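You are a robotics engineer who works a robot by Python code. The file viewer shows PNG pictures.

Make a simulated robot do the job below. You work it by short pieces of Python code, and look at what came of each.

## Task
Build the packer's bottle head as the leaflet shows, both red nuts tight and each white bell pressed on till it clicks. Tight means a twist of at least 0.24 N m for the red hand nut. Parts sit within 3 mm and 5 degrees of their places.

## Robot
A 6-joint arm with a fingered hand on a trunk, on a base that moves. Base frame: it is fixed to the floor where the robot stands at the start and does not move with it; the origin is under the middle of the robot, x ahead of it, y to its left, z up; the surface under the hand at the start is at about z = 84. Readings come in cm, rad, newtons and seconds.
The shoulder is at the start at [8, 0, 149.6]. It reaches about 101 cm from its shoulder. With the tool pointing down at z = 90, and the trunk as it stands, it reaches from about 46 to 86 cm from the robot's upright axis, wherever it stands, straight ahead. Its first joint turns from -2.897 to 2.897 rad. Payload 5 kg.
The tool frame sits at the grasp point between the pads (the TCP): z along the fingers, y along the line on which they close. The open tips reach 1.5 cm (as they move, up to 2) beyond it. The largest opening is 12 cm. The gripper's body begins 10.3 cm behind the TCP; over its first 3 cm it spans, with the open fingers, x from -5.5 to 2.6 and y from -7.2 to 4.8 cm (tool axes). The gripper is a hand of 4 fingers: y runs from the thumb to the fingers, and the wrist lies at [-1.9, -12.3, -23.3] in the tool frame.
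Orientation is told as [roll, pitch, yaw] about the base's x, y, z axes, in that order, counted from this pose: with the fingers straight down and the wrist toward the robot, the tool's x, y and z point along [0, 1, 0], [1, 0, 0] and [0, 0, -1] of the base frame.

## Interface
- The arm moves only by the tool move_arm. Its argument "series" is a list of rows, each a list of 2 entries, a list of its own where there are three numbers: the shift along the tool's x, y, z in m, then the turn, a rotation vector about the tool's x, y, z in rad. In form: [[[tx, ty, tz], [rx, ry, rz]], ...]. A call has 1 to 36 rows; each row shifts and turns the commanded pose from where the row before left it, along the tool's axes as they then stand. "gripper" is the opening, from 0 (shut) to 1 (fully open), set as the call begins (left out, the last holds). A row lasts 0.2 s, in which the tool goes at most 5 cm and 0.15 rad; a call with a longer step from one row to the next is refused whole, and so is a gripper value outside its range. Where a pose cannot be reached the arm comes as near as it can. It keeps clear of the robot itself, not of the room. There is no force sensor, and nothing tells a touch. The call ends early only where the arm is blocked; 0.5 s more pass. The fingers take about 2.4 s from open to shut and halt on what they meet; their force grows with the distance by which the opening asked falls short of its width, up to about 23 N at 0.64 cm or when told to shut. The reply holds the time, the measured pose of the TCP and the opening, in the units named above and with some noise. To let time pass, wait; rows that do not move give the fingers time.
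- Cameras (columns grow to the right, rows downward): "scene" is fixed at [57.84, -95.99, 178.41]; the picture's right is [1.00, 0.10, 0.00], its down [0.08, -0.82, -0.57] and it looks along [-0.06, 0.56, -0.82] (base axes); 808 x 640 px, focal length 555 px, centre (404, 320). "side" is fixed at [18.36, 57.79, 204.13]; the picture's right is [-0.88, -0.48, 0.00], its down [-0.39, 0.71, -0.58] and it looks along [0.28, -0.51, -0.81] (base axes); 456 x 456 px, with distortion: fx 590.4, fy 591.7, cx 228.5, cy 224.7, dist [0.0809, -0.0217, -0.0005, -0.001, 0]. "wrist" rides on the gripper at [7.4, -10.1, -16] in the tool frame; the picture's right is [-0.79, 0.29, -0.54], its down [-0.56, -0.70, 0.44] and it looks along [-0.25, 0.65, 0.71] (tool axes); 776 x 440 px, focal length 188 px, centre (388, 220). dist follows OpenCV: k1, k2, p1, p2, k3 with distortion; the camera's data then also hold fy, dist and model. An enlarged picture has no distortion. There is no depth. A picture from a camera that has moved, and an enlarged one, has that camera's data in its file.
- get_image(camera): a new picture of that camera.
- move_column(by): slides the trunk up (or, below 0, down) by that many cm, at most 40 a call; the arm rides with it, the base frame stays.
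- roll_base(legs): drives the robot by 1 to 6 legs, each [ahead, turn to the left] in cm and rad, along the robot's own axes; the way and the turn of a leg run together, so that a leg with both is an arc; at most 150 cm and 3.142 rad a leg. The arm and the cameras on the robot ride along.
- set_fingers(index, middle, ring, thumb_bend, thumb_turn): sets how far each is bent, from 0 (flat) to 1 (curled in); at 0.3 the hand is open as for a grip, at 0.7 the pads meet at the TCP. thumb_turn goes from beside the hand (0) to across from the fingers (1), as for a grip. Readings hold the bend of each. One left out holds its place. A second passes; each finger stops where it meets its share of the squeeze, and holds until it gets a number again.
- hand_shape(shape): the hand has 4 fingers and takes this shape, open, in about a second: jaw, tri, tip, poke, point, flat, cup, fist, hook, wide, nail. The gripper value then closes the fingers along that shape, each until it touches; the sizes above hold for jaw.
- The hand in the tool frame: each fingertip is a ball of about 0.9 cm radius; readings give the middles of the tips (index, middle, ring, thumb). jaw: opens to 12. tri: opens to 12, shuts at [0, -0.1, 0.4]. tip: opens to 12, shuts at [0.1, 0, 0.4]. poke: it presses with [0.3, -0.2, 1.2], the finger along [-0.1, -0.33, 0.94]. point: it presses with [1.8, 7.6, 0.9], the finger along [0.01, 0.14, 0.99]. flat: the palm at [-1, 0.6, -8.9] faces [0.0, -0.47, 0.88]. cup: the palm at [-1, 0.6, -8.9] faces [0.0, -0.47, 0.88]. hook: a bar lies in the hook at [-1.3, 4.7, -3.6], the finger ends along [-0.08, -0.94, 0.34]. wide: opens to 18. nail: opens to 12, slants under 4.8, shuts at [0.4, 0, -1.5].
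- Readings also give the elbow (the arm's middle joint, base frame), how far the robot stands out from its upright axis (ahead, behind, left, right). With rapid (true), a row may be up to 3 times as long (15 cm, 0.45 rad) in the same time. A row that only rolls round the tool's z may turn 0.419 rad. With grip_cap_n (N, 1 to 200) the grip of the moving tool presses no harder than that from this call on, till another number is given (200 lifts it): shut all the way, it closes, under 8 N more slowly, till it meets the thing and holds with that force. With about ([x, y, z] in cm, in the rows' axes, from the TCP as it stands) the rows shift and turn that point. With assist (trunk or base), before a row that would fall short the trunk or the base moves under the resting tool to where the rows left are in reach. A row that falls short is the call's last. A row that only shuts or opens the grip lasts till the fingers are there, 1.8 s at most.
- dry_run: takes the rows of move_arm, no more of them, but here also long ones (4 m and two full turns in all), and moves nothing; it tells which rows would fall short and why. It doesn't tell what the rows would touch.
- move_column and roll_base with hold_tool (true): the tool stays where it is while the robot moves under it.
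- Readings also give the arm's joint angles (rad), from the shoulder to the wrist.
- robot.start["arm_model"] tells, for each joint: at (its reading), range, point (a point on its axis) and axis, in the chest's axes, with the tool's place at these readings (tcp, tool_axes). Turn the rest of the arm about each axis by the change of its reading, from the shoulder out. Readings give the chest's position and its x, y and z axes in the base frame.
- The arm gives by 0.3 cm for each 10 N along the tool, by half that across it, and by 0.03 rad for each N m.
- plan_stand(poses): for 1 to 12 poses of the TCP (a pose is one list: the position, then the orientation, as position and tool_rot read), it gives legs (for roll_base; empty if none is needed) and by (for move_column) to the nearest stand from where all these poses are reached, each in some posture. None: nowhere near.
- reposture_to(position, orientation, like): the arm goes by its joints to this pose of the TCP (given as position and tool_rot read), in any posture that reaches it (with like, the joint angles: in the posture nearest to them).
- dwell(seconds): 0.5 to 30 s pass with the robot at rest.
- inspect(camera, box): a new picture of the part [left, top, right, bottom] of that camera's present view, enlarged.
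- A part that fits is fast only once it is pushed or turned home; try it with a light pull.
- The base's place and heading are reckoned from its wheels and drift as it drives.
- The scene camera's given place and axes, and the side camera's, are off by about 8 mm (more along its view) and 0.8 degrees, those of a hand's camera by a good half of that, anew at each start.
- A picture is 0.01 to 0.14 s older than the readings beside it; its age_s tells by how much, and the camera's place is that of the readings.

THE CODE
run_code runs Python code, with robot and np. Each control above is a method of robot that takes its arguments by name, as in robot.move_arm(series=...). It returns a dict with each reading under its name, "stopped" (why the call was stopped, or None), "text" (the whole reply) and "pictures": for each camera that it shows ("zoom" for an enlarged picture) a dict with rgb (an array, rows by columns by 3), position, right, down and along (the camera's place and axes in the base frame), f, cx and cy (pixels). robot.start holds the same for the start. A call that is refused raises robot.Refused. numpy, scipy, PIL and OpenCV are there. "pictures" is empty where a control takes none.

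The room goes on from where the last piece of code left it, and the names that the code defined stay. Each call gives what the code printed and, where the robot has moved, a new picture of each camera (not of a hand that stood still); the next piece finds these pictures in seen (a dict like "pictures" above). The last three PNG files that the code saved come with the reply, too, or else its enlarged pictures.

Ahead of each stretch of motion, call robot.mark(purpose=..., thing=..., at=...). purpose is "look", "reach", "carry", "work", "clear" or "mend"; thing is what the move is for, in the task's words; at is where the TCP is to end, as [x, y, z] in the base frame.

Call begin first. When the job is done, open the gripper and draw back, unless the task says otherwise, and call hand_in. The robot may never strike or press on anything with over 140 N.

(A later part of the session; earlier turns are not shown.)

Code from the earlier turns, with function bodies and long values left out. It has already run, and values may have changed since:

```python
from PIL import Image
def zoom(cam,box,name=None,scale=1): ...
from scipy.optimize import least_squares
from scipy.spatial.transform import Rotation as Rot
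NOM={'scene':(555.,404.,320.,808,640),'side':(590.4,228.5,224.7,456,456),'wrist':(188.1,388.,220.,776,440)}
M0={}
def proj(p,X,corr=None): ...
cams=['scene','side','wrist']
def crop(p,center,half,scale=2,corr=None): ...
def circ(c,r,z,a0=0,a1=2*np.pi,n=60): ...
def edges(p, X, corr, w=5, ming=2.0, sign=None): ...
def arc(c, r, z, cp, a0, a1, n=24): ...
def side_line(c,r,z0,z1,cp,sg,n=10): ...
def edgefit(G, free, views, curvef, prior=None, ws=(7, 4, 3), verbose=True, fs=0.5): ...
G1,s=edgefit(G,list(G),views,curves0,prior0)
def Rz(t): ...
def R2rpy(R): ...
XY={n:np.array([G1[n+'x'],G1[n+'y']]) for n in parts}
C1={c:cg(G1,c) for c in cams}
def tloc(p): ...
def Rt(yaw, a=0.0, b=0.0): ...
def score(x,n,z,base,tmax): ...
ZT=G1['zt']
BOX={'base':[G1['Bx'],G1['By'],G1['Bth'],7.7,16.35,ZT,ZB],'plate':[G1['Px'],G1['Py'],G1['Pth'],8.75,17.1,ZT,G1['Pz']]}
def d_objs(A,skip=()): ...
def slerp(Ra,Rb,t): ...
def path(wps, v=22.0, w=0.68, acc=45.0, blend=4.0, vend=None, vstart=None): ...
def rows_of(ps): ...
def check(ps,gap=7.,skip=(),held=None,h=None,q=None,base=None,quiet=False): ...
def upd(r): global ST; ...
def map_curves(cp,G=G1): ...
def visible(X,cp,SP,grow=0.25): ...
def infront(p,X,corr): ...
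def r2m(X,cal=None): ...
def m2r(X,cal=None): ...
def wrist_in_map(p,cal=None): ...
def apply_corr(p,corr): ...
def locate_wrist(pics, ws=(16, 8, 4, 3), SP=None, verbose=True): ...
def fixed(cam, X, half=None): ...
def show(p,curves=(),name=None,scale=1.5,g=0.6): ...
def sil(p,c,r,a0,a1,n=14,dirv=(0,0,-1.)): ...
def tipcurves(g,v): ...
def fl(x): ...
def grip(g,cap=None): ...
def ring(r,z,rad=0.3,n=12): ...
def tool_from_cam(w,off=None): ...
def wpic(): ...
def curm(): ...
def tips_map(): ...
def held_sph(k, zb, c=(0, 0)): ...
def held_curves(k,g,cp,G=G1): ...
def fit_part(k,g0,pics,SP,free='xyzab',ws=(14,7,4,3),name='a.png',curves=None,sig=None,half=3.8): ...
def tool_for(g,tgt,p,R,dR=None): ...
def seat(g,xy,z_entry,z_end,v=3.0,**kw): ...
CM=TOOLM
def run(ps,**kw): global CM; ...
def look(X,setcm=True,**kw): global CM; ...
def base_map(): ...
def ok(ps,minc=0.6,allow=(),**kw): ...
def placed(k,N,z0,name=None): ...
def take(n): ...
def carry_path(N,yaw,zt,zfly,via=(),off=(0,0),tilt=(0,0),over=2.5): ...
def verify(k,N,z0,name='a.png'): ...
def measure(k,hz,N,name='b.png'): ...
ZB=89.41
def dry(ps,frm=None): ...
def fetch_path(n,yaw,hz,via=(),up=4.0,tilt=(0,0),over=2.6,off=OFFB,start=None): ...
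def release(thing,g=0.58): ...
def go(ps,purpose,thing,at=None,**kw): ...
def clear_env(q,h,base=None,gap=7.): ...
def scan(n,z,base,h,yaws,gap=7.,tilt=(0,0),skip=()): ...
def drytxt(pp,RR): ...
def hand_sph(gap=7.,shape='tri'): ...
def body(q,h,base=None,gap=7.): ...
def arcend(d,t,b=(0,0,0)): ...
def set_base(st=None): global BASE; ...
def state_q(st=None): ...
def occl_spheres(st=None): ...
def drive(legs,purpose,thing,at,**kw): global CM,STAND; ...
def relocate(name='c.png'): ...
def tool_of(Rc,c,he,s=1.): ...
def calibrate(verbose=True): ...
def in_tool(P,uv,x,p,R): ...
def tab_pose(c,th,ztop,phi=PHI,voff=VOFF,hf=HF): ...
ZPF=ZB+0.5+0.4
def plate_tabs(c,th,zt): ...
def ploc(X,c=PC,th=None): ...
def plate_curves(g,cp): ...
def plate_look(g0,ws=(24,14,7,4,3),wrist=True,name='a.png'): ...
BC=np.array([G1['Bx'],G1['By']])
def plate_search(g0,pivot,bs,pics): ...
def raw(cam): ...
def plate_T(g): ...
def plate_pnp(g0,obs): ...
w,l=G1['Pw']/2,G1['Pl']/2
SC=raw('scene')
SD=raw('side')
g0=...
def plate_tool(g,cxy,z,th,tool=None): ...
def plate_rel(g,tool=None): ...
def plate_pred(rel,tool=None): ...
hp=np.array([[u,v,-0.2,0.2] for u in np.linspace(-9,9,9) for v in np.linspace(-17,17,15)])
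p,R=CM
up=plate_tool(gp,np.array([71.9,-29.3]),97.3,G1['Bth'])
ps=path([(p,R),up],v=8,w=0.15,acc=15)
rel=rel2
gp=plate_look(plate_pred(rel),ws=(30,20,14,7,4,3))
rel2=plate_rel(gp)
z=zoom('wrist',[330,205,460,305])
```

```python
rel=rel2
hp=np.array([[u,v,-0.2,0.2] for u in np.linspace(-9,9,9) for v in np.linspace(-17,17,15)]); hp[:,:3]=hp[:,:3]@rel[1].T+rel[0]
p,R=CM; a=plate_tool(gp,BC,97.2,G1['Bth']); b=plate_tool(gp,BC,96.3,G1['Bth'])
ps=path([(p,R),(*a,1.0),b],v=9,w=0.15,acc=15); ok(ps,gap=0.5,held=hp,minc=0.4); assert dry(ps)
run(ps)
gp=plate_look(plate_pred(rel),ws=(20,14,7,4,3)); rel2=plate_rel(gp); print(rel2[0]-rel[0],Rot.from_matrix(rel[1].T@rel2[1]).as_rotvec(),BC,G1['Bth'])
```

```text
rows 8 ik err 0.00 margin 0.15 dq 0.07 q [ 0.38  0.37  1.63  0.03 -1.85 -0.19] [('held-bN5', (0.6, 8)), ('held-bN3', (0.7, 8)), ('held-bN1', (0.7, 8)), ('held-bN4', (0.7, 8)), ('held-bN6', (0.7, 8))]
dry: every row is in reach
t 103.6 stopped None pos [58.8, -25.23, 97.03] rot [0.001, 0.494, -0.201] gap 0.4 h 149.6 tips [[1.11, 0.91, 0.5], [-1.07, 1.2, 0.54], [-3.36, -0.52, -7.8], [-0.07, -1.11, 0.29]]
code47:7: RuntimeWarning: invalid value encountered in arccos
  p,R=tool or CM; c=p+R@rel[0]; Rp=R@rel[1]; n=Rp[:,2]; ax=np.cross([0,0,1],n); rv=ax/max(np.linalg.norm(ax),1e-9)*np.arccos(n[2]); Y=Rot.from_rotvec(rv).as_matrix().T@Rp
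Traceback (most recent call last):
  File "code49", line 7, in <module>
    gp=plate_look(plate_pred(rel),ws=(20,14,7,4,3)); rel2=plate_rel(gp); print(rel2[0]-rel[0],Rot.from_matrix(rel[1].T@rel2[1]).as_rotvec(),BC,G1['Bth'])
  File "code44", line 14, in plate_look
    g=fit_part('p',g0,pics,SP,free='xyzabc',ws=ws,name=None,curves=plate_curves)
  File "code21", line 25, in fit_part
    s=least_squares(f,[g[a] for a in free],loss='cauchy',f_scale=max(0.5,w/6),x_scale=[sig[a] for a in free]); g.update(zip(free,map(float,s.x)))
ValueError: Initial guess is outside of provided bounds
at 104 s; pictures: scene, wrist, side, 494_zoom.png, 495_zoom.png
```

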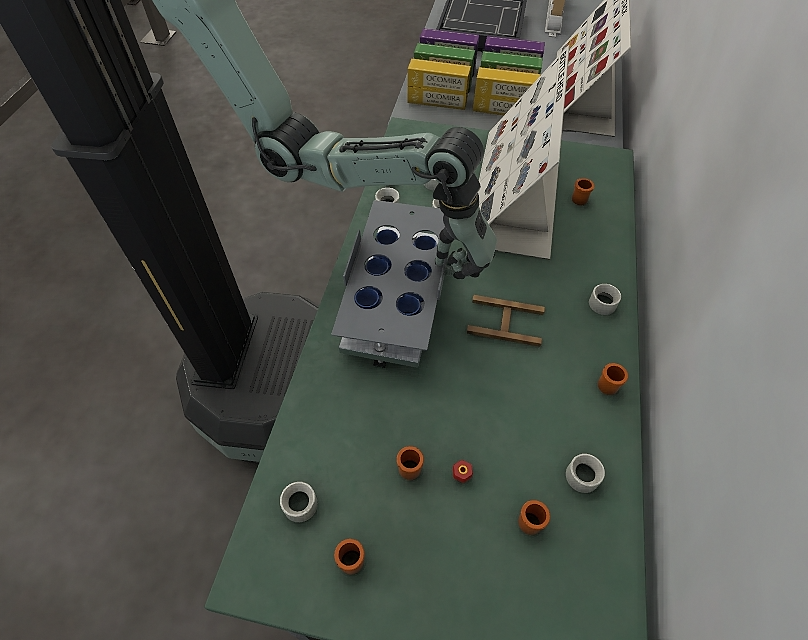

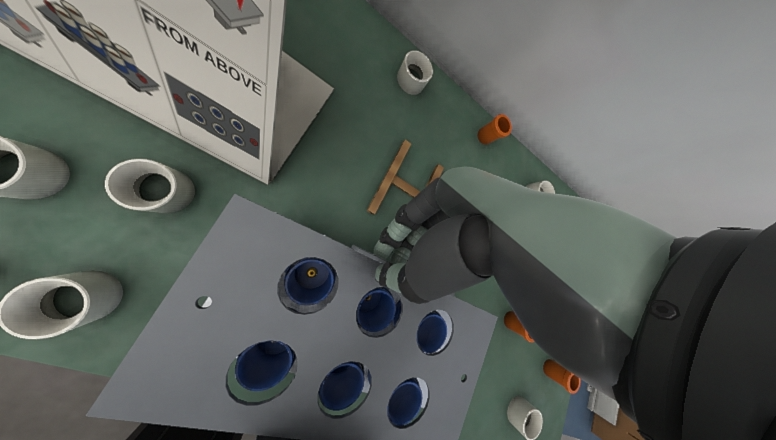

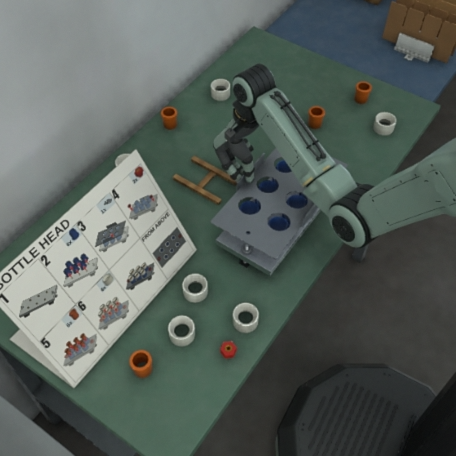

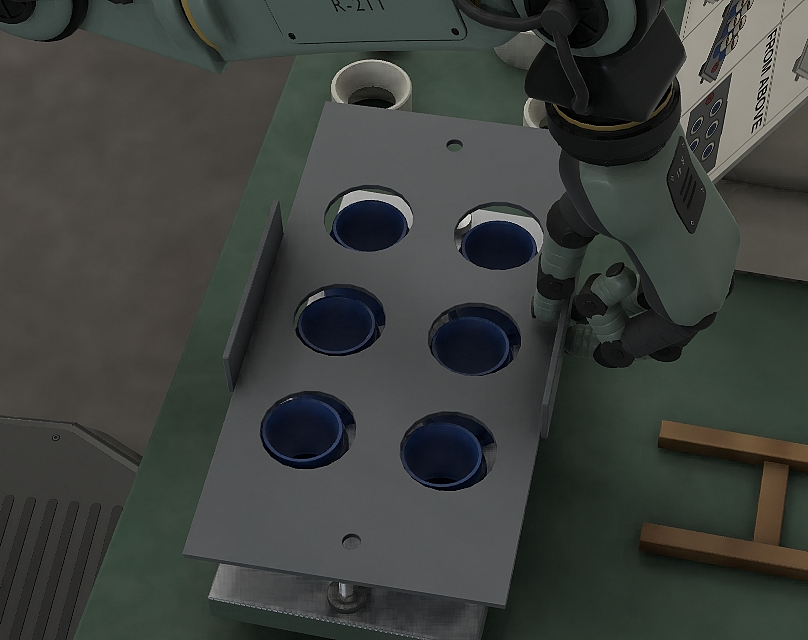

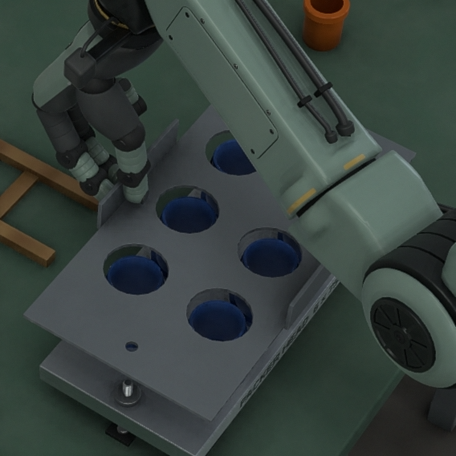

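```python
def plate_pred(rel,tool=None):
    p,R=tool or CM; c=p+R@rel[0]; Rp=R@rel[1]; n=Rp[:,2]; ax=np.cross([0,0,1],n); s_=np.linalg.norm(ax); rv=ax/max(s_,1e-9)*np.arctan2(s_,n[2]); Y=Rot.from_rotvec(rv).as_matrix().T@Rp
    return dict(x=c[0],y=c[1],z=c[2],a=rv[0],b=rv[1],c=np.arctan2(Y[1,0],Y[0,0]))
gp=plate_look(plate_pred(rel),ws=(20,14,7,4,3)); rel2=plate_rel(gp); print(rel2[0]-rel[0],Rot.from_matrix(rel[1].T@rel2[1]).as_rotvec(),BC,G1['Bth'])
Image.open('a.png').save('b.png')
```

```text
fit {'x': 49.536, 'y': -26.074, 'z': 95.909, 'a': 0.034, 'b': -0.022, 'c': -0.092} n [178, 142] inl 291 med 0.16 sd [0.003 0.005 0.006 0.001 0.001 0.   ]
[-0.11   0.358  0.253] [ 0.036 -0.018  0.019] [ 49.364 -25.926] -0.11153756291689498
at 104 s; pictures: none, as the robot has not moved
```

```python
rel=rel2
p,R=CM; a=plate_tool(gp,BC,95.95,G1['Bth']); b=plate_tool(gp,BC,95.1,G1['Bth'])
ps=path([(p,R),(*a,0.1),b],v=2.0,w=0.06,acc=6); print(len(ps))
run(ps)
gp=plate_look(plate_pred(rel),ws=(20,14,7,4,3)); rel2=plate_rel(gp); print(rel2[0]-rel[0],Rot.from_matrix(rel[1].T@rel2[1]).as_rotvec(),BC,G1['Bth'])
Image.open('a.png').save('c.png')
```

```text
8
t 105.4 stopped None pos [58.71, -25.2, 96.03] rot [-0.046, 0.507, -0.238] gap 0.39 h 149.6 tips [[1.11, 0.91, 0.5], [-1.07, 1.2, 0.54], [-3.36, -0.52, -7.8], [-0.13, -1.19, 0.32]]
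fit {'x': 49.401, 'y': -26.051, 'z': 95.163, 'a': -0.001, 'b': -0.005, 'c': -0.102} n [180, 142] inl 293 med 0.12 sd [0.003 0.005 0.005 0.    0.001 0.   ]
[-0.116  0.026 -0.081] [-0.001 -0.005  0.01 ] [ 49.364 -25.926] -0.11153756291689498
at 105 s; pictures: scene, wrist, side
```

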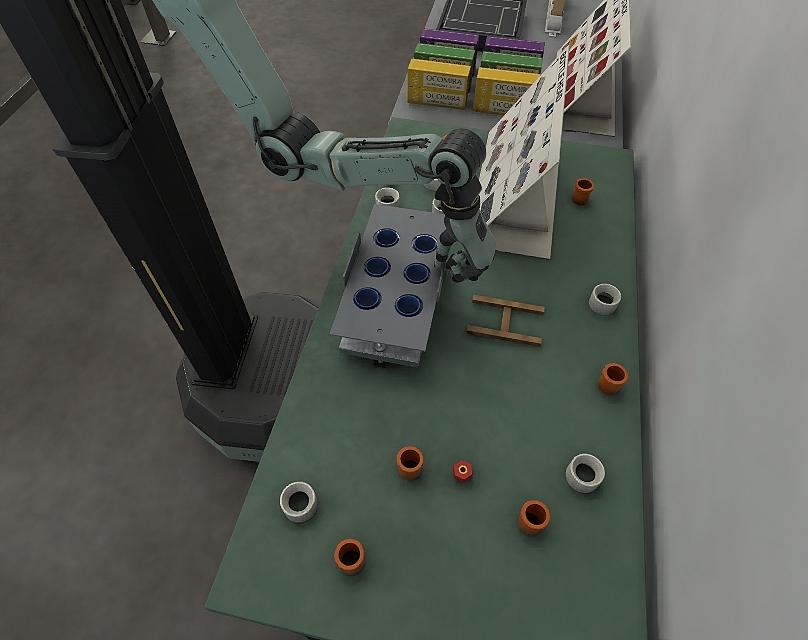

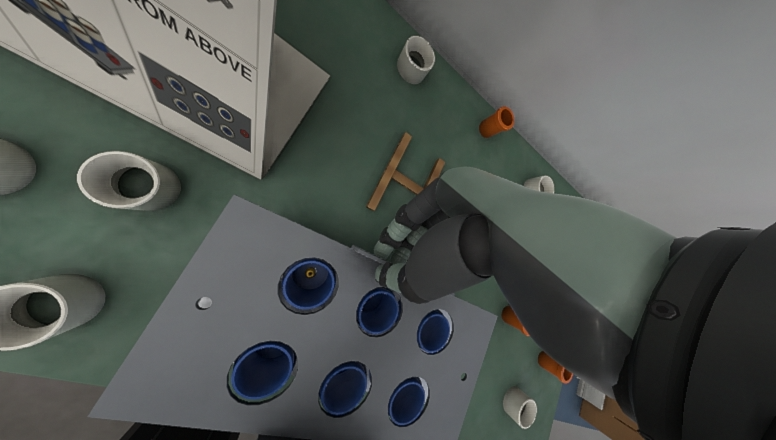

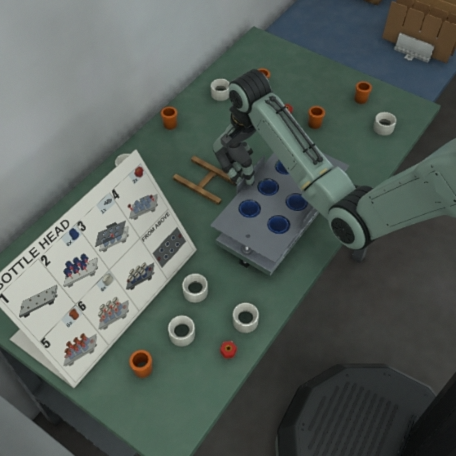

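```python
rel=rel2
p,R=CM; a=plate_tool(gp,BC,94.8,G1['Bth']); b=plate_tool(gp,BC,92.25,G1['Bth'])
ps=path([(p,R),(*a,0.1),b],v=2.2,w=0.06,acc=6); print(len(ps))
run(ps)
gp=plate_look(plate_pred(rel),ws=(20,14,7,4,3)); rel2=plate_rel(gp); print(rel2[0]-rel[0],Rot.from_matrix(rel[1].T@rel2[1]).as_rotvec(),BC,G1['Bth'])
show(fixed('scene',np.r_[BC,92],half=90),name='b.png',scale=1.5)
```

```text
9
t 107.3 stopped None pos [58.88, -25.23, 93.12] rot [-0.045, 0.51, -0.246] gap 0.44 h 149.6 tips [[1.11, 0.76, 0.39], [-1.39, 1.07, 0.39], [-3.36, -0.52, -7.8], [0.02, -1.14, 0.24]]
fit {'x': 49.34, 'y': -25.855, 'z': 92.884, 'a': -0.069, 'b': 0.054, 'c': -0.126} n [189, 131] inl 300 med 0.13 sd [0.003 0.005 0.006 0.    0.001 0.   ]
[ 0.039 -0.345 -0.536] [-0.075  0.045 -0.014] [ 49.364 -25.926] -0.11153756291689498
at 107 s; pictures: scene, wrist, side, b.png
```

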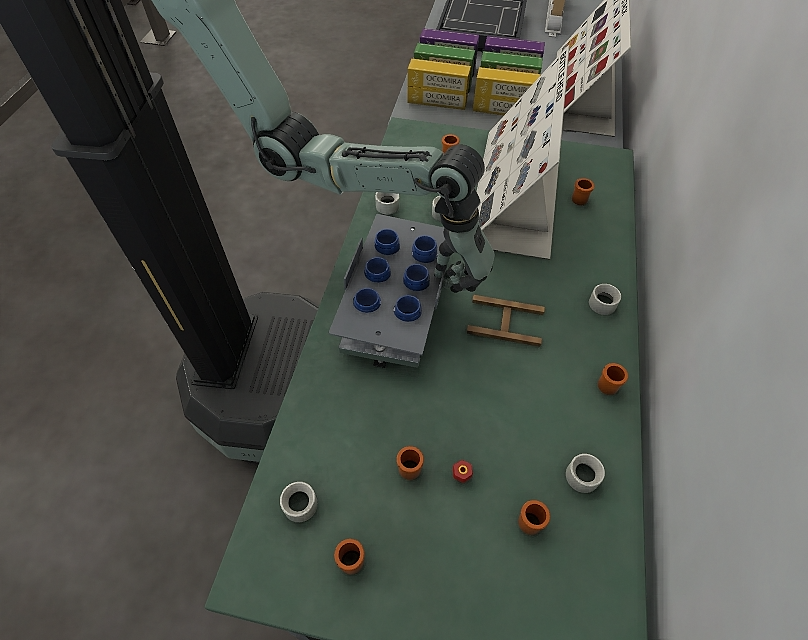

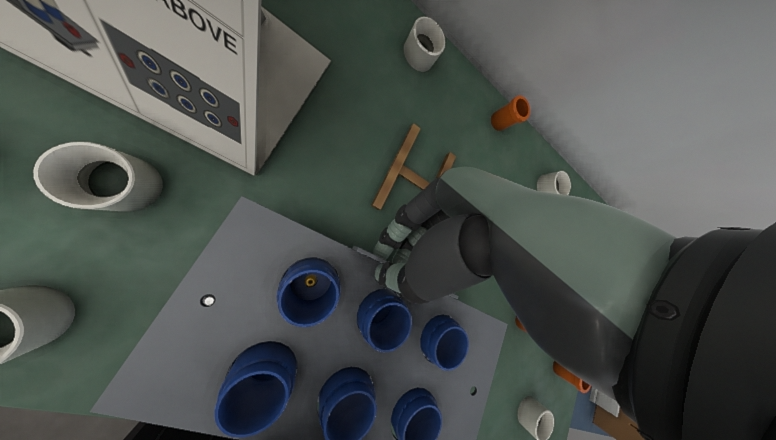

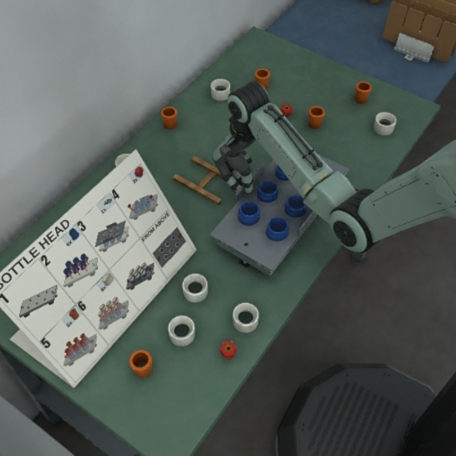

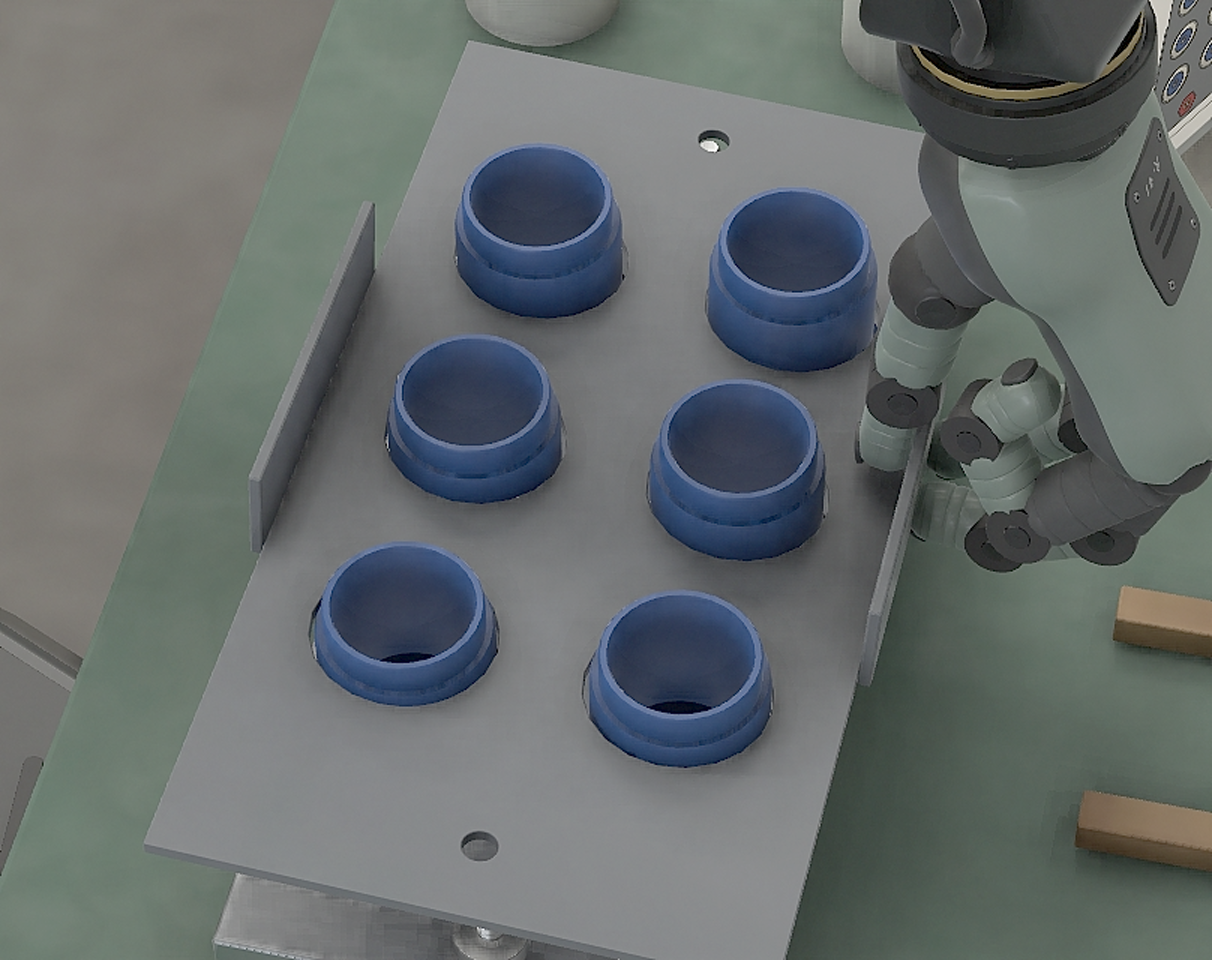

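```python
rel=rel2
def part_way(A,B,t): return A[0]*(1-t)+B[0]*t,slerp(A[1],B[1],t)
g2=dict(gp); g2['a']*=0.8; g2['b']*=0.7
b=plate_tool(g2,BC,92.6,G1['Bth']); print(b[0]-CM[0],R2rpy(b[1]))
ps=path([CM,b],v=2.0,w=0.07,acc=6); check(ps,gap=0.5)
run(ps)
g0=plate_pred(rel); g0.update(a=0,b=0,z=92.5)
gp=plate_look(g0,ws=(30,20,14,7,4,3)); rel2=plate_rel(gp); print(rel2[0]-rel[0],Rot.from_matrix(rel[1].T@rel2[1]).as_rotvec(),BC,G1['Bth'])
show(fixed('scene',np.r_[BC,92],half=90),name='b.png',scale=1.5)
```

```text
[-0.028 -0.004  0.104] [ 0.024  0.485 -0.198]
rows 6 ik err 0.00 margin 0.25 dq 0.01 q [ 0.39  0.34  1.56  0.05 -1.75 -0.18] [('bN4', (0.5, 2)), ('base', (2.6, 0)), ('bN2', (3.1, 0)), ('bN6', (6.3, 6)), ('table', (7.2, 0))]
t 108.6 stopped None pos [58.73, -25.12, 93.1] rot [0.022, 0.487, -0.205] gap 0.52 h 149.6 tips [[1.04, 0.71, 0.43], [-1.39, 1.07, 0.39], [-3.36, -0.52, -7.8], [-0.09, -1.19, 0.31]]
fit {'x': 49.275, 'y': -25.978, 'z': 92.464, 'a': -0.005, 'b': 0.006, 'c': -0.105} n [179, 142] inl 299 med 0.11 sd [0.003 0.005 0.006 0.001 0.001 0.   ]
[-0.072 -0.005  0.154] [ 0.01  -0.008  0.006] [ 49.364 -25.926] -0.11153756291689498
at 109 s; pictures: scene, wrist, side, b.png
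```

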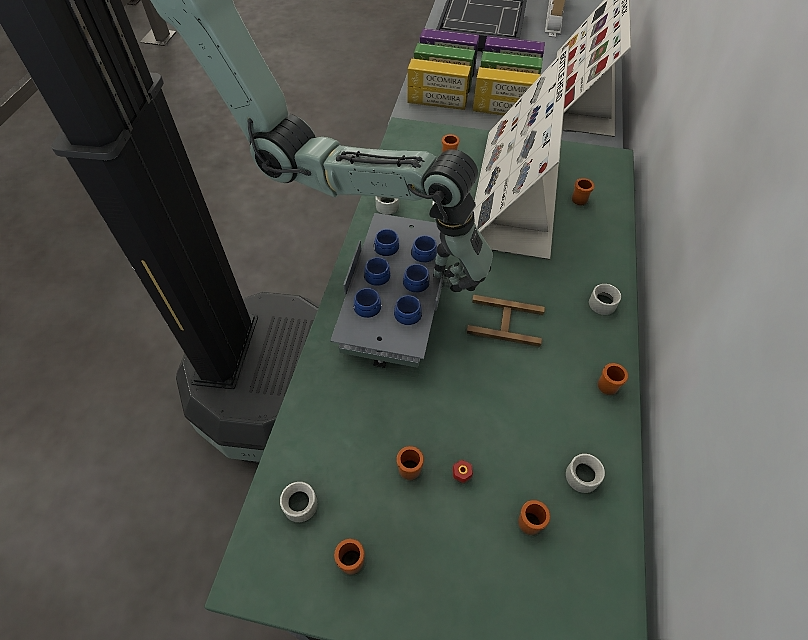

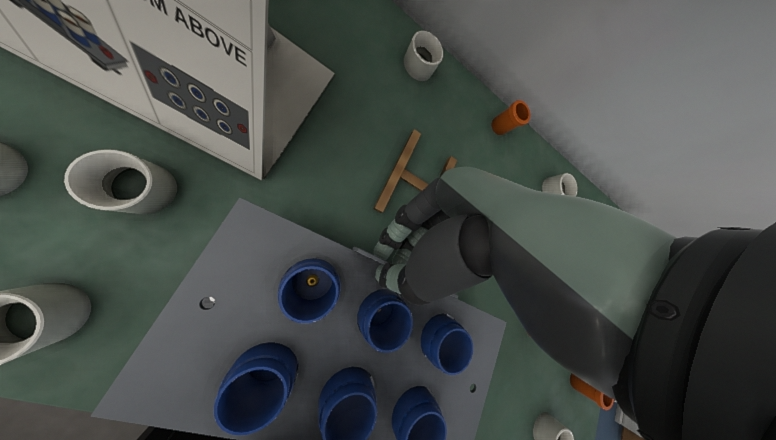

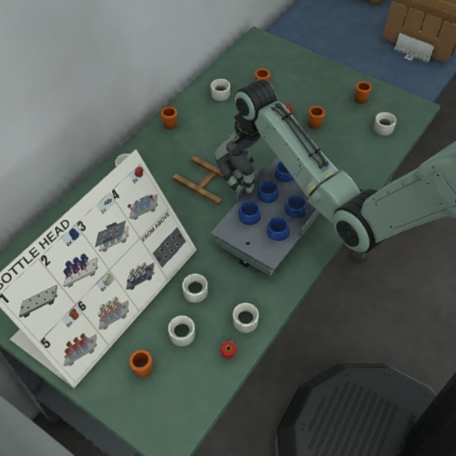

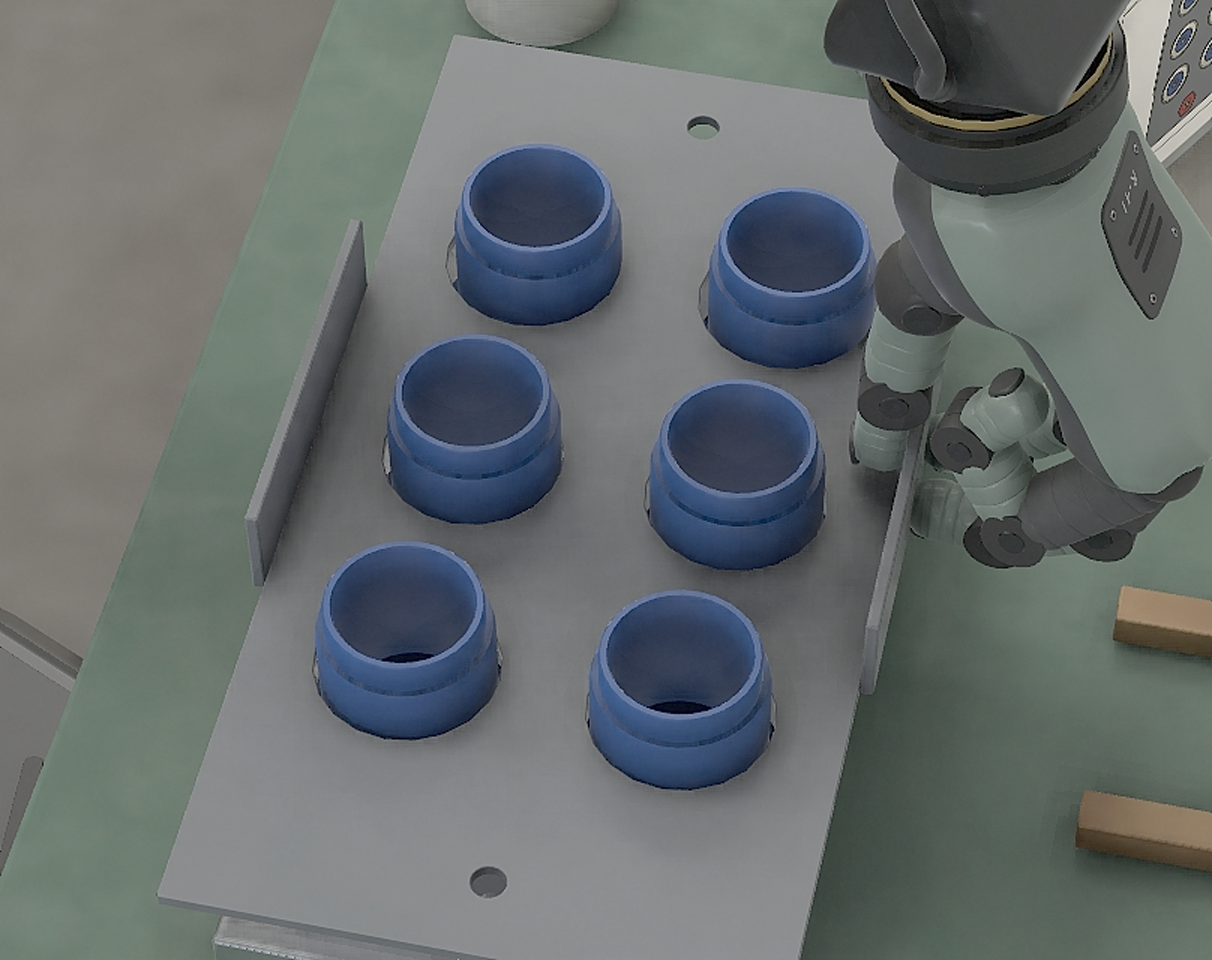

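```python
rel=rel2
a=plate_tool(gp,BC,92.2,G1['Bth']); b=plate_tool(gp,BC,91.35,G1['Bth'])
ps=path([CM,(*a,0.05),b],v=1.3,w=0.06,acc=6); run(ps)
gp=plate_look(plate_pred(rel),ws=(30,20,14,7,4,3)); rel2=plate_rel(gp); print(rel2[0]-rel[0],Rot.from_matrix(rel[1].T@rel2[1]).as_rotvec(),BC,G1['Bth'])
show(fixed('scene',np.r_[BC,92],half=90),name='b.png',scale=1.5)
```

```text
t 110.0 stopped None pos [58.91, -25.16, 92.03] rot [0.033, 0.485, -0.204] gap 0.34 h 149.6 tips [[0.95, 0.74, 0.29], [-1.01, 1.05, 0.38], [-3.36, -0.52, -7.8], [-0.26, -1.11, 0.31]]
fit {'x': 49.409, 'y': -26.01, 'z': 91.291, 'a': 0.039, 'b': 0.0, 'c': -0.108} n [176, 141] inl 272 med 0.12 sd [0.004 0.005 0.006 0.001 0.001 0.   ]
[-0.073  0.081  0.022] [0.038 0.005 0.004] [ 49.364 -25.926] -0.11153756291689498
at 110 s; pictures: scene, wrist, side, b.png
```

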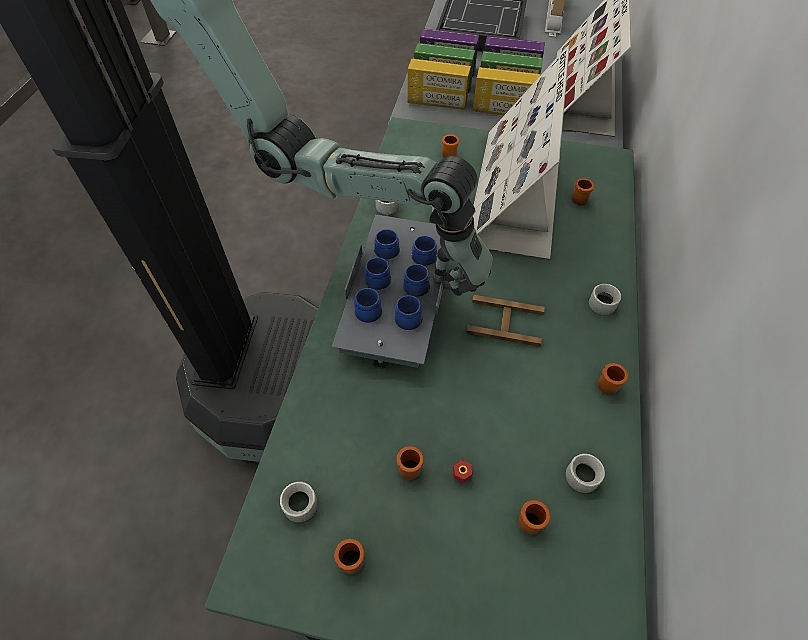

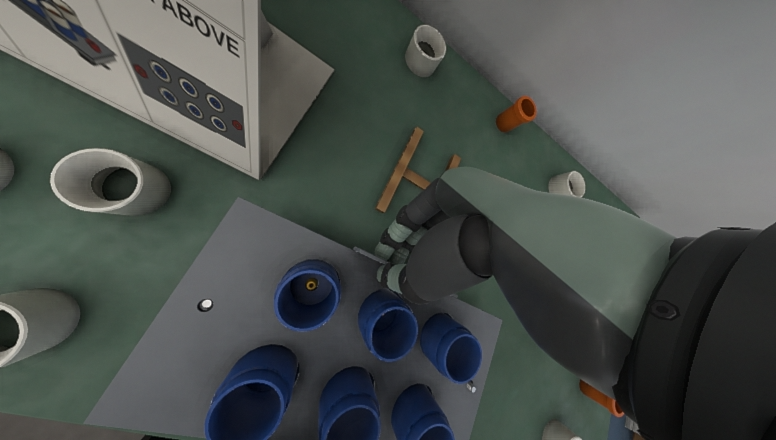

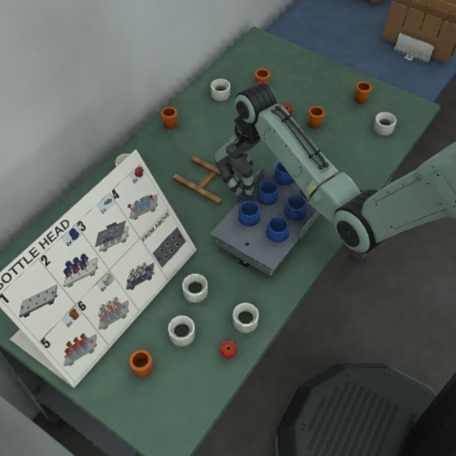

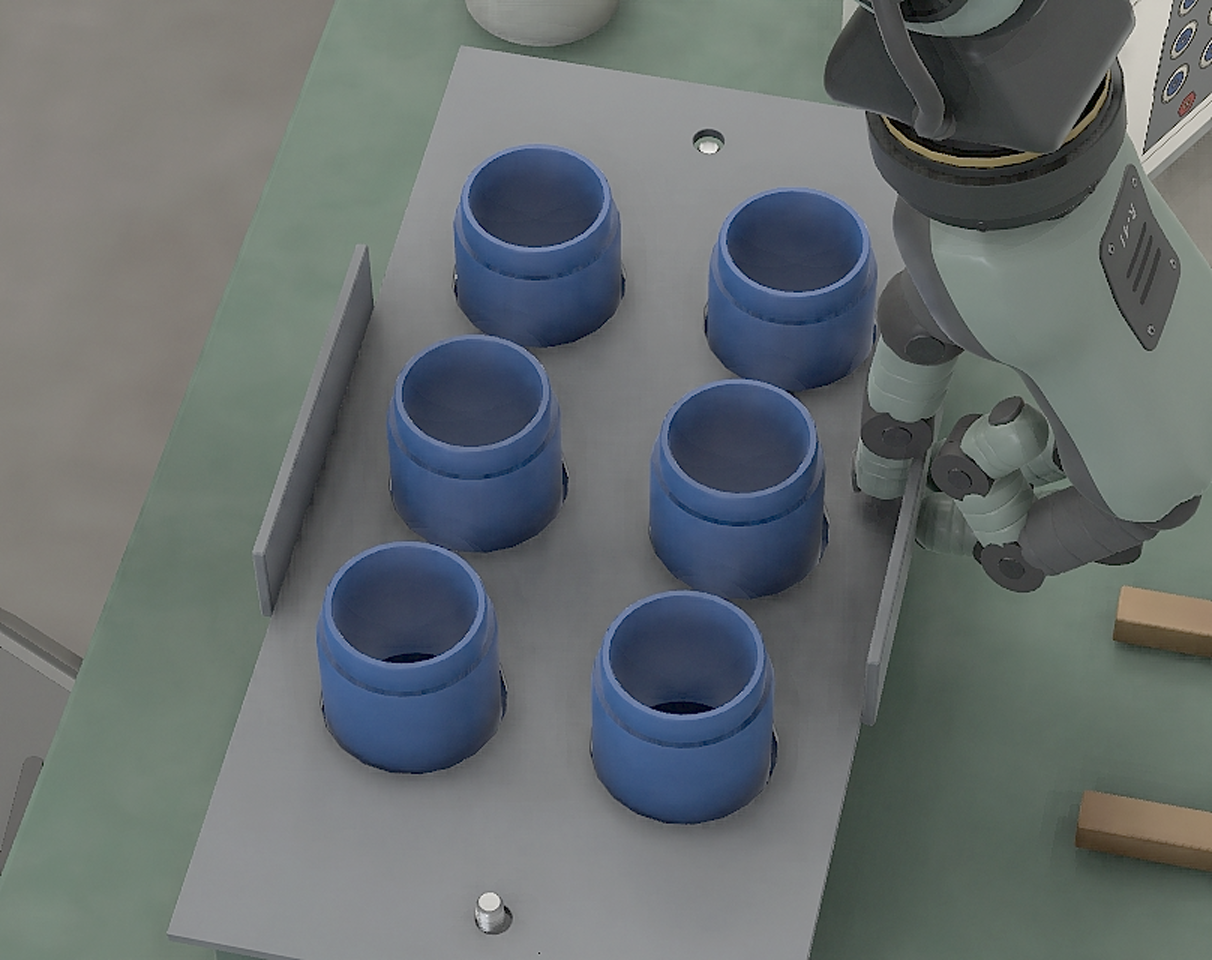

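```python
z=zoom('wrist',[160,278,260,334]); show(z,name='a.png')
P=fixed('side',np.r_[XY['S1'],91.5],half=20); Rp,c=plate_T(gp); hole=[circ((0,14.727),0.49,zz)@Rp.T+c for zz in (0,-0.4)]
show(P,hole+[circ(XY['S1'],0.38,91.5)],'b.png',2)
P=fixed('scene',np.r_[XY['S1'],91.5],half=30); show(P,hole+[circ(XY['S1'],0.38,91.5)],'c.png',1.4)
print(Rp@[0,14.727,-0.4]+c,XY['S1'],Rp@[0,-14.727,-0.2]+c,XY['S2'])
# stud tops from the start mosaics
vw={c:(apply_corr(M0[c],C1[c]),lambda g:None) for c in cams}
for n in ('S1','S2'):
    f=lambda g,v:[arc((g['x'],g['y']),g['r'],g['z'],vw[v][0]['position'],110,250,14),arc((g['x'],g['y']),g['R'],ZB+g['h'],vw[v][0]['position'],-180,170,30)[[i for i in range(3,27)]]]+[side_line((g['x'],g['y']),0.4,ZB+0.9,ZB+1.8,vw[v][0]['position'],s,8) for s in(-1,1)]
    g_,s_=edgefit(dict(x=XY[n][0],y=XY[n][1],z=91.5,r=0.37,R=1.1,h=0.5),list('xyzRh'),vw,f,ws=(4,3,3),verbose=False); print(n,{k:round(float(v),3) for k,v in g_.items()},np.median(abs(s_.fun)))
```

```text
[ 50.997 -11.364  91.457] [ 51.004 -11.288] [ 47.822 -40.632  90.527] [ 47.725 -40.565]
S1 {'x': 51.005, 'y': -11.273, 'z': 91.378, 'r': 0.37, 'R': 1.05, 'h': 0.515} 0.44933887416571927
S2 {'x': 47.716, 'y': -40.541, 'z': 91.351, 'r': 0.37, 'R': 1.054, 'h': 0.505} 0.40780455115813485
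at 110 s; pictures: a.png, b.png, c.png
```

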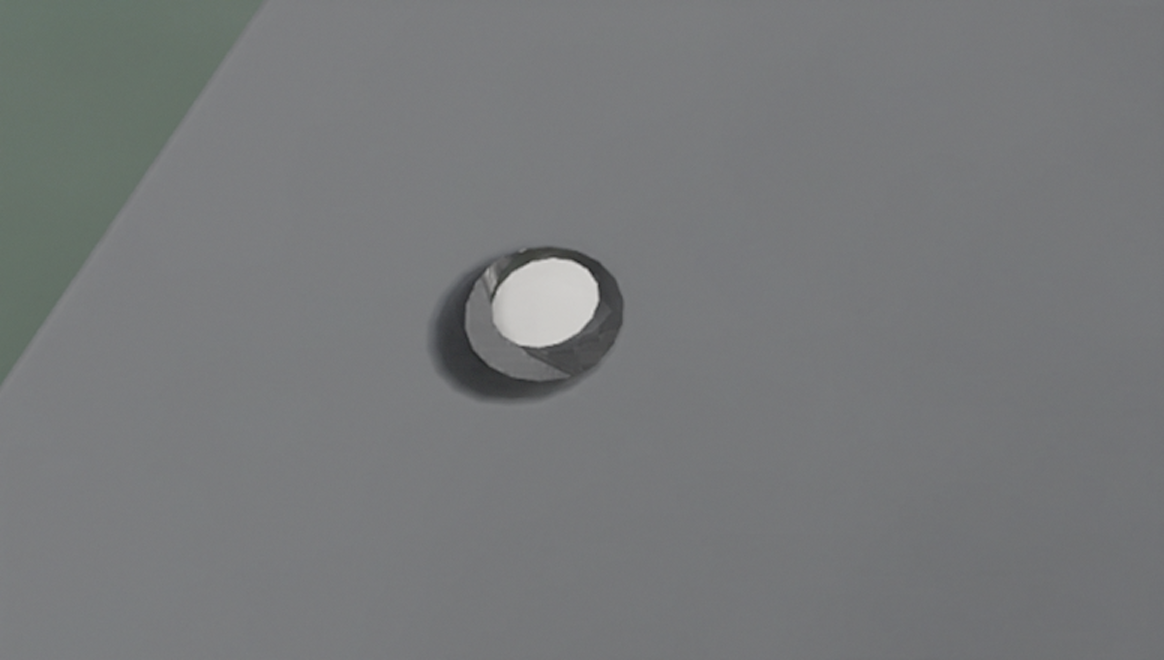

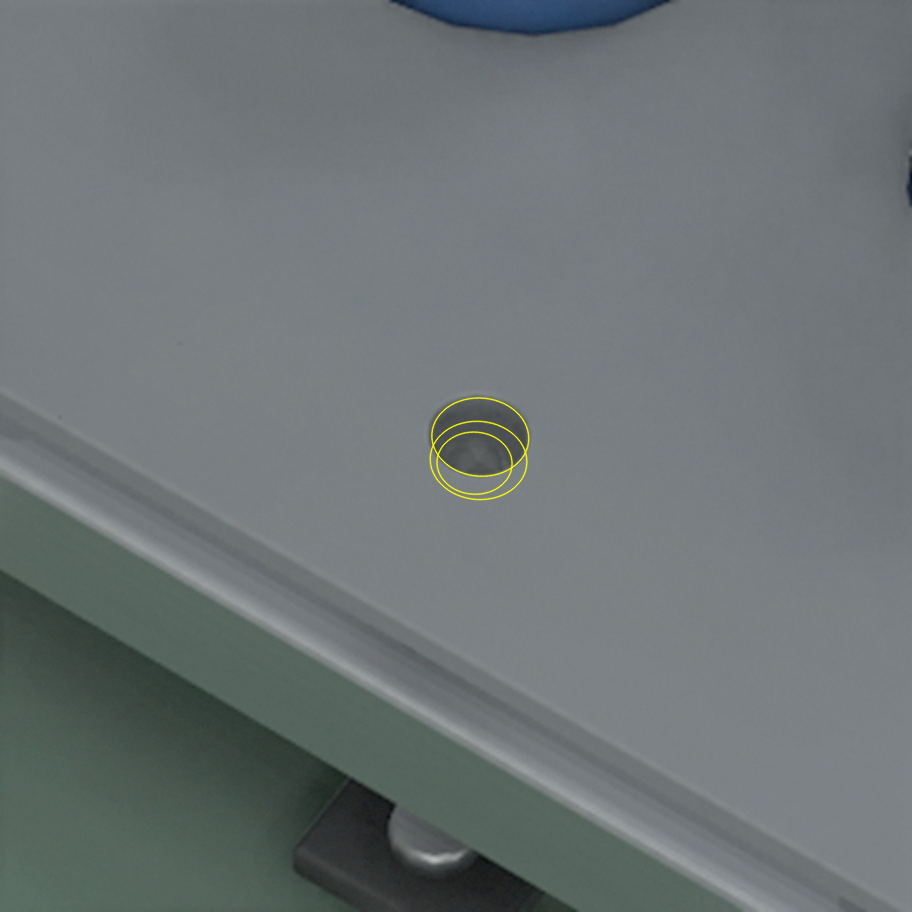

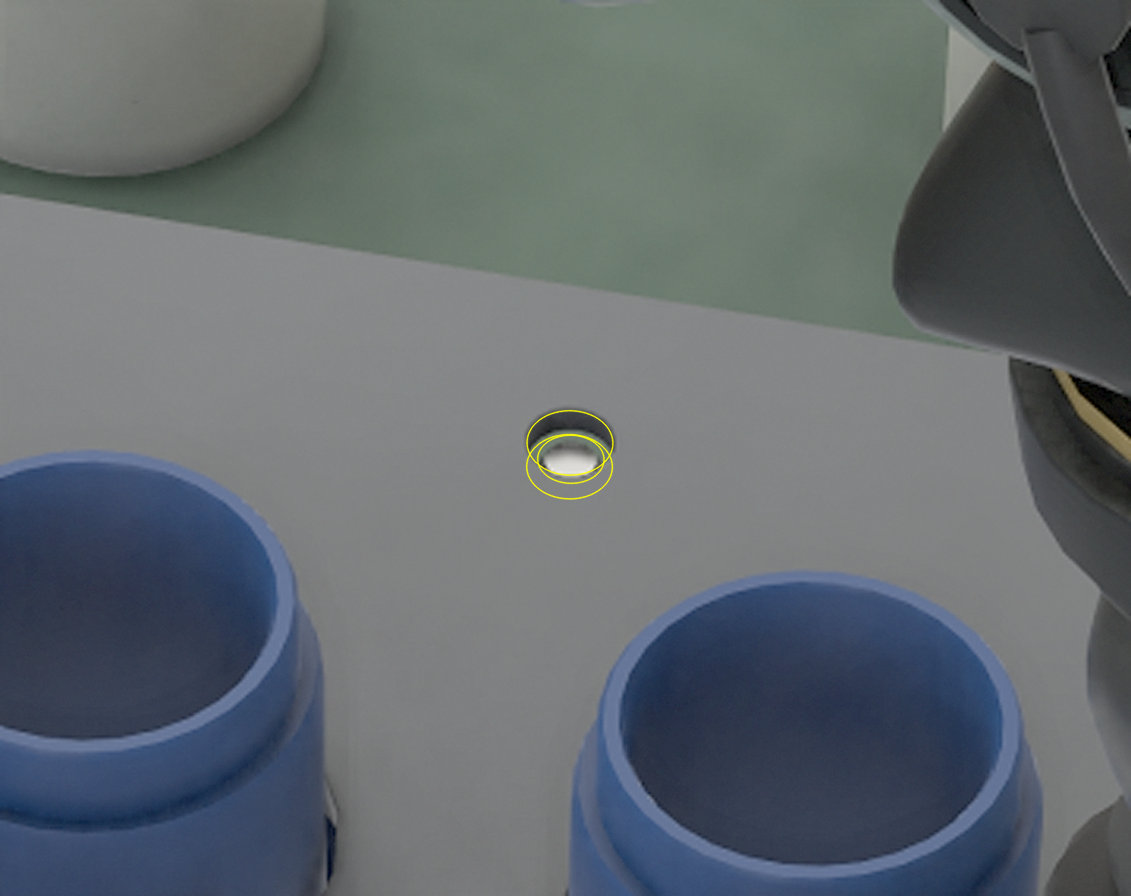

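```python
XY['S1']=np.array([51.005,-11.278]); XY['S2']=np.array([47.718,-40.55])
rel=rel2
a=plate_tool(gp,BC,91.0,G1['Bth']); b=plate_tool(gp,BC,90.25,G1['Bth'])
ps=path([CM,(*a,0.05),b],v=1.3,w=0.08,acc=6); run(ps)
gp=plate_look(plate_pred(rel),ws=(30,20,14,7,4,3)); rel2=plate_rel(gp); print(rel2[0]-rel[0],Rot.from_matrix(rel[1].T@rel2[1]).as_rotvec(),BC,G1['Bth'])
show(fixed('scene',np.r_[BC,92],half=90),name='b.png',scale=1.5)
```

```text
t 111.8 stopped None pos [58.78, -25.03, 90.97] rot [-0.009, 0.474, -0.228] gap 0.5 h 149.6 tips [[1.11, 0.69, 0.45], [-1.27, 1.1, 0.4], [-3.36, -0.52, -7.8], [-0.29, -1.08, 0.35]]
fit {'x': 49.372, 'y': -25.882, 'z': 90.491, 'a': 0.001, 'b': 0.014, 'c': -0.105} n [178, 139] inl 264 med 0.20 sd [0.004 0.006 0.007 0.001 0.001 0.   ]
[ 0.043 -0.112 -0.214] [-0.001  0.014  0.007] [ 49.364 -25.926] -0.11153756291689498
at 112 s; pictures: scene, wrist, side, b.png
```

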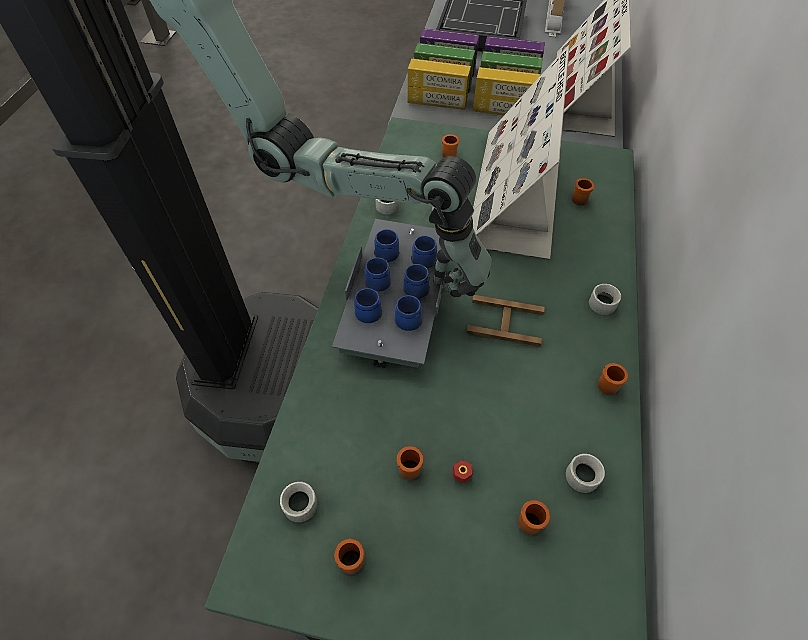

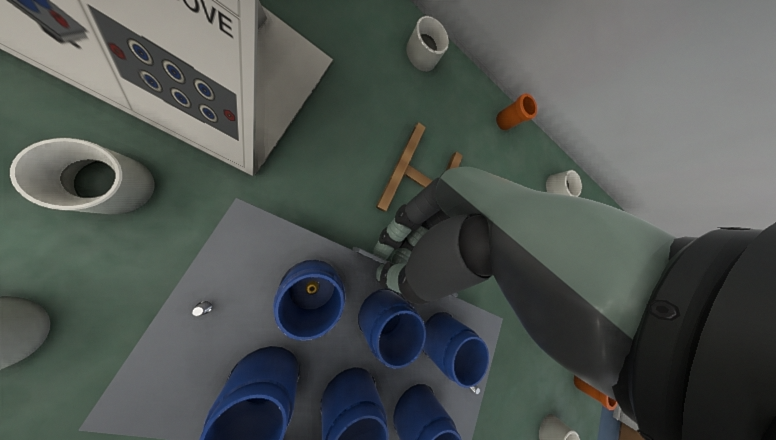

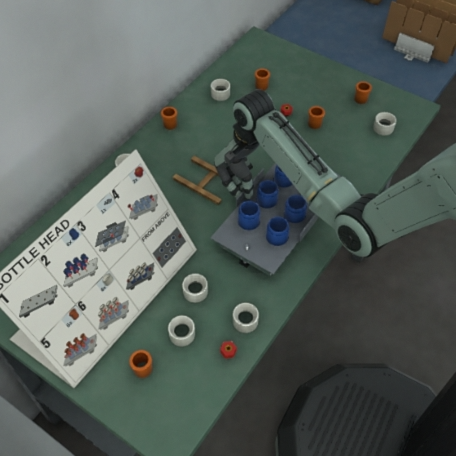

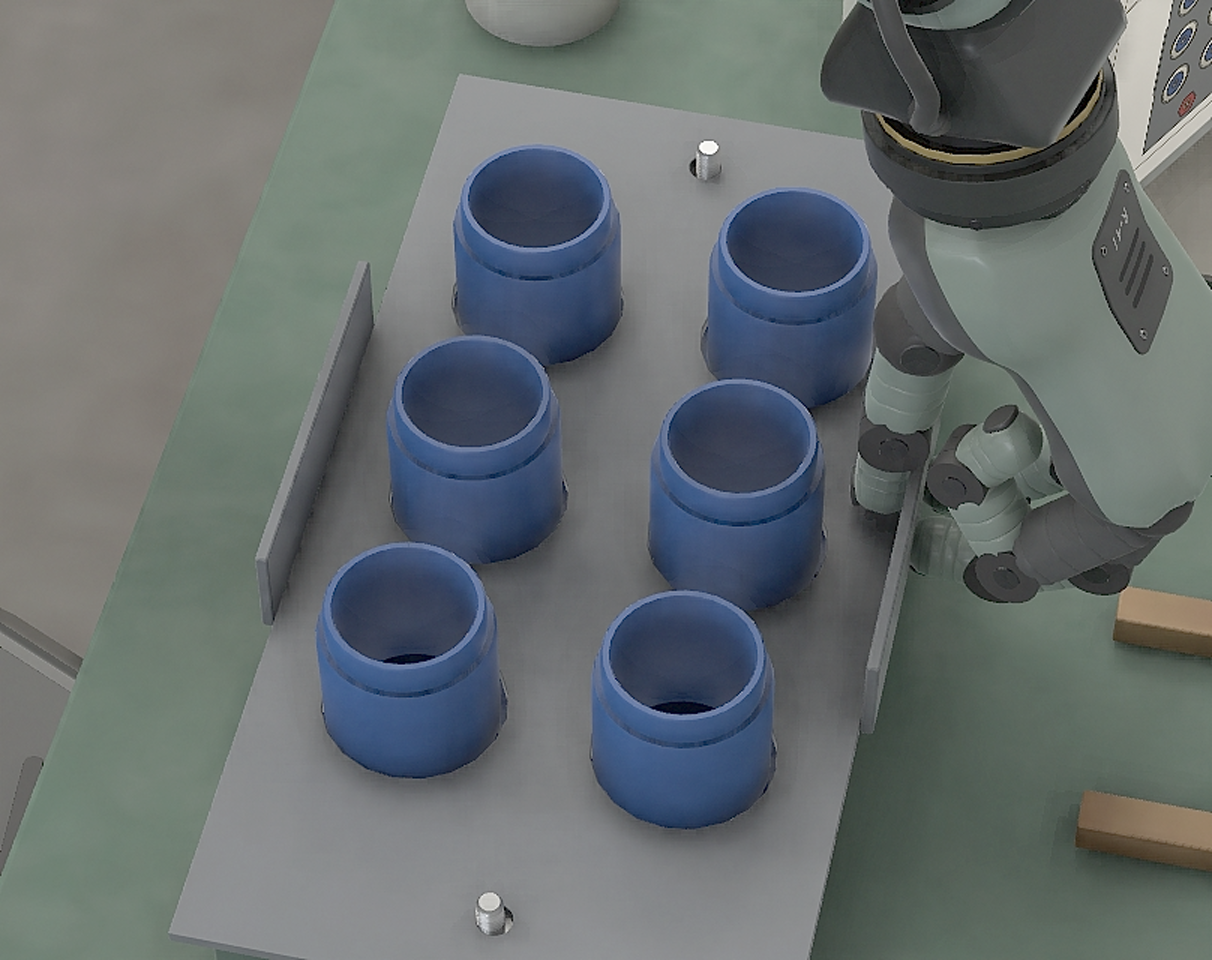

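```python
NG=dict(r0=1.68,r1=0.09,r2=0.0,zt=2.38,zb=0.95,hub=1.0)
def lobes(th0,z,a0,a1,cl,n=40,NG=NG,dr=0):
    b=np.arctan2(cl[1],cl[0]); a=b+np.radians(np.linspace(a0,a1,n)); r=NG['r0']+dr+NG['r1']*np.cos(6*(a-th0))+NG['r2']*np.cos(12*(a-th0))
    return np.stack([r*np.cos(a),r*np.sin(a),np.full(n,z)],1)
def nut_curves(g,cp,NG=NG):
    Rp=Rot.from_rotvec([g['a'],g['b'],0]).as_matrix(); c=np.array([g['x'],g['y'],g['z']]); cl=Rp.T@(cp-c)
    cv=[arc((0,0),G1['nr'],G1['nh'],cl,-180,170,36),lobes(g['c'],NG['zt'],105,255,cl,36,NG),lobes(g['c'],NG['zb'],-75,75,cl,36,NG)]
    return [X@Rp.T+c for X in cv]
vw={(c,n):(apply_corr(M0[c],C1[c]),lambda g:None) for c in ('scene','side') for n in ('n1','n2')}
def ncv(g,v): return nut_curves(dict(x=XY[v[1]][0],y=XY[v[1]][1],z=ZT,a=0,b=0,c=g[v[1]]),vw[v][0]['position'],g)
best={}
for n in ('n1','n2'):
    sc=[]
    for th in np.radians(np.arange(0,60,5)):
        sc.append(sum(len(edges(vw[(c,n)][0],X,None,1.5,ming=4)[0]) for c in ('scene','side') for X in ncv(dict(NG,n1=th,n2=th),(c,n))[1:]))
    best[n]=np.radians(5*np.argmax(sc)); print(sc)
g_,s_=edgefit(dict(NG,**best),['r0','r1','r2','zt','zb','n1','n2'],vw,ncv,ws=(4,3,3)); print({k:round(float(v),3) for k,v in g_.items()})
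NG.update({k:float(g_[k]) for k in NG}); NTH={n:float(g_[n]) for n in ('n1','n2')}
ims=[]
for v in vw:
    C=crop(vw[v][0],np.r_[XY[v[1]],ZT+1.3],(80,80),2.5); ims.append(show(C,ncv(g_,v),None,1))
Image.fromarray(np.hstack(ims)).save('a.png'); print(np.degrees(list(NTH.values())))
```

```text
[85, 83, 86, 89, 85, 98, 108, 134, 144, 127, 103, 88]
[91, 88, 95, 97, 100, 108, 128, 142, 135, 108, 93, 86]
4 402 median 0.212 rms 0.423
3 432 median 0.203 rms 0.358
3 432 median 0.202 rms 0.36
{'r0': 1.669, 'r1': 0.089, 'r2': -0.001, 'zt': 2.287, 'zb': 1.001, 'hub': 1.0, 'n1': 0.681, 'n2': 0.623}
[39.022 35.688]
at 112 s; pictures: a.png
```

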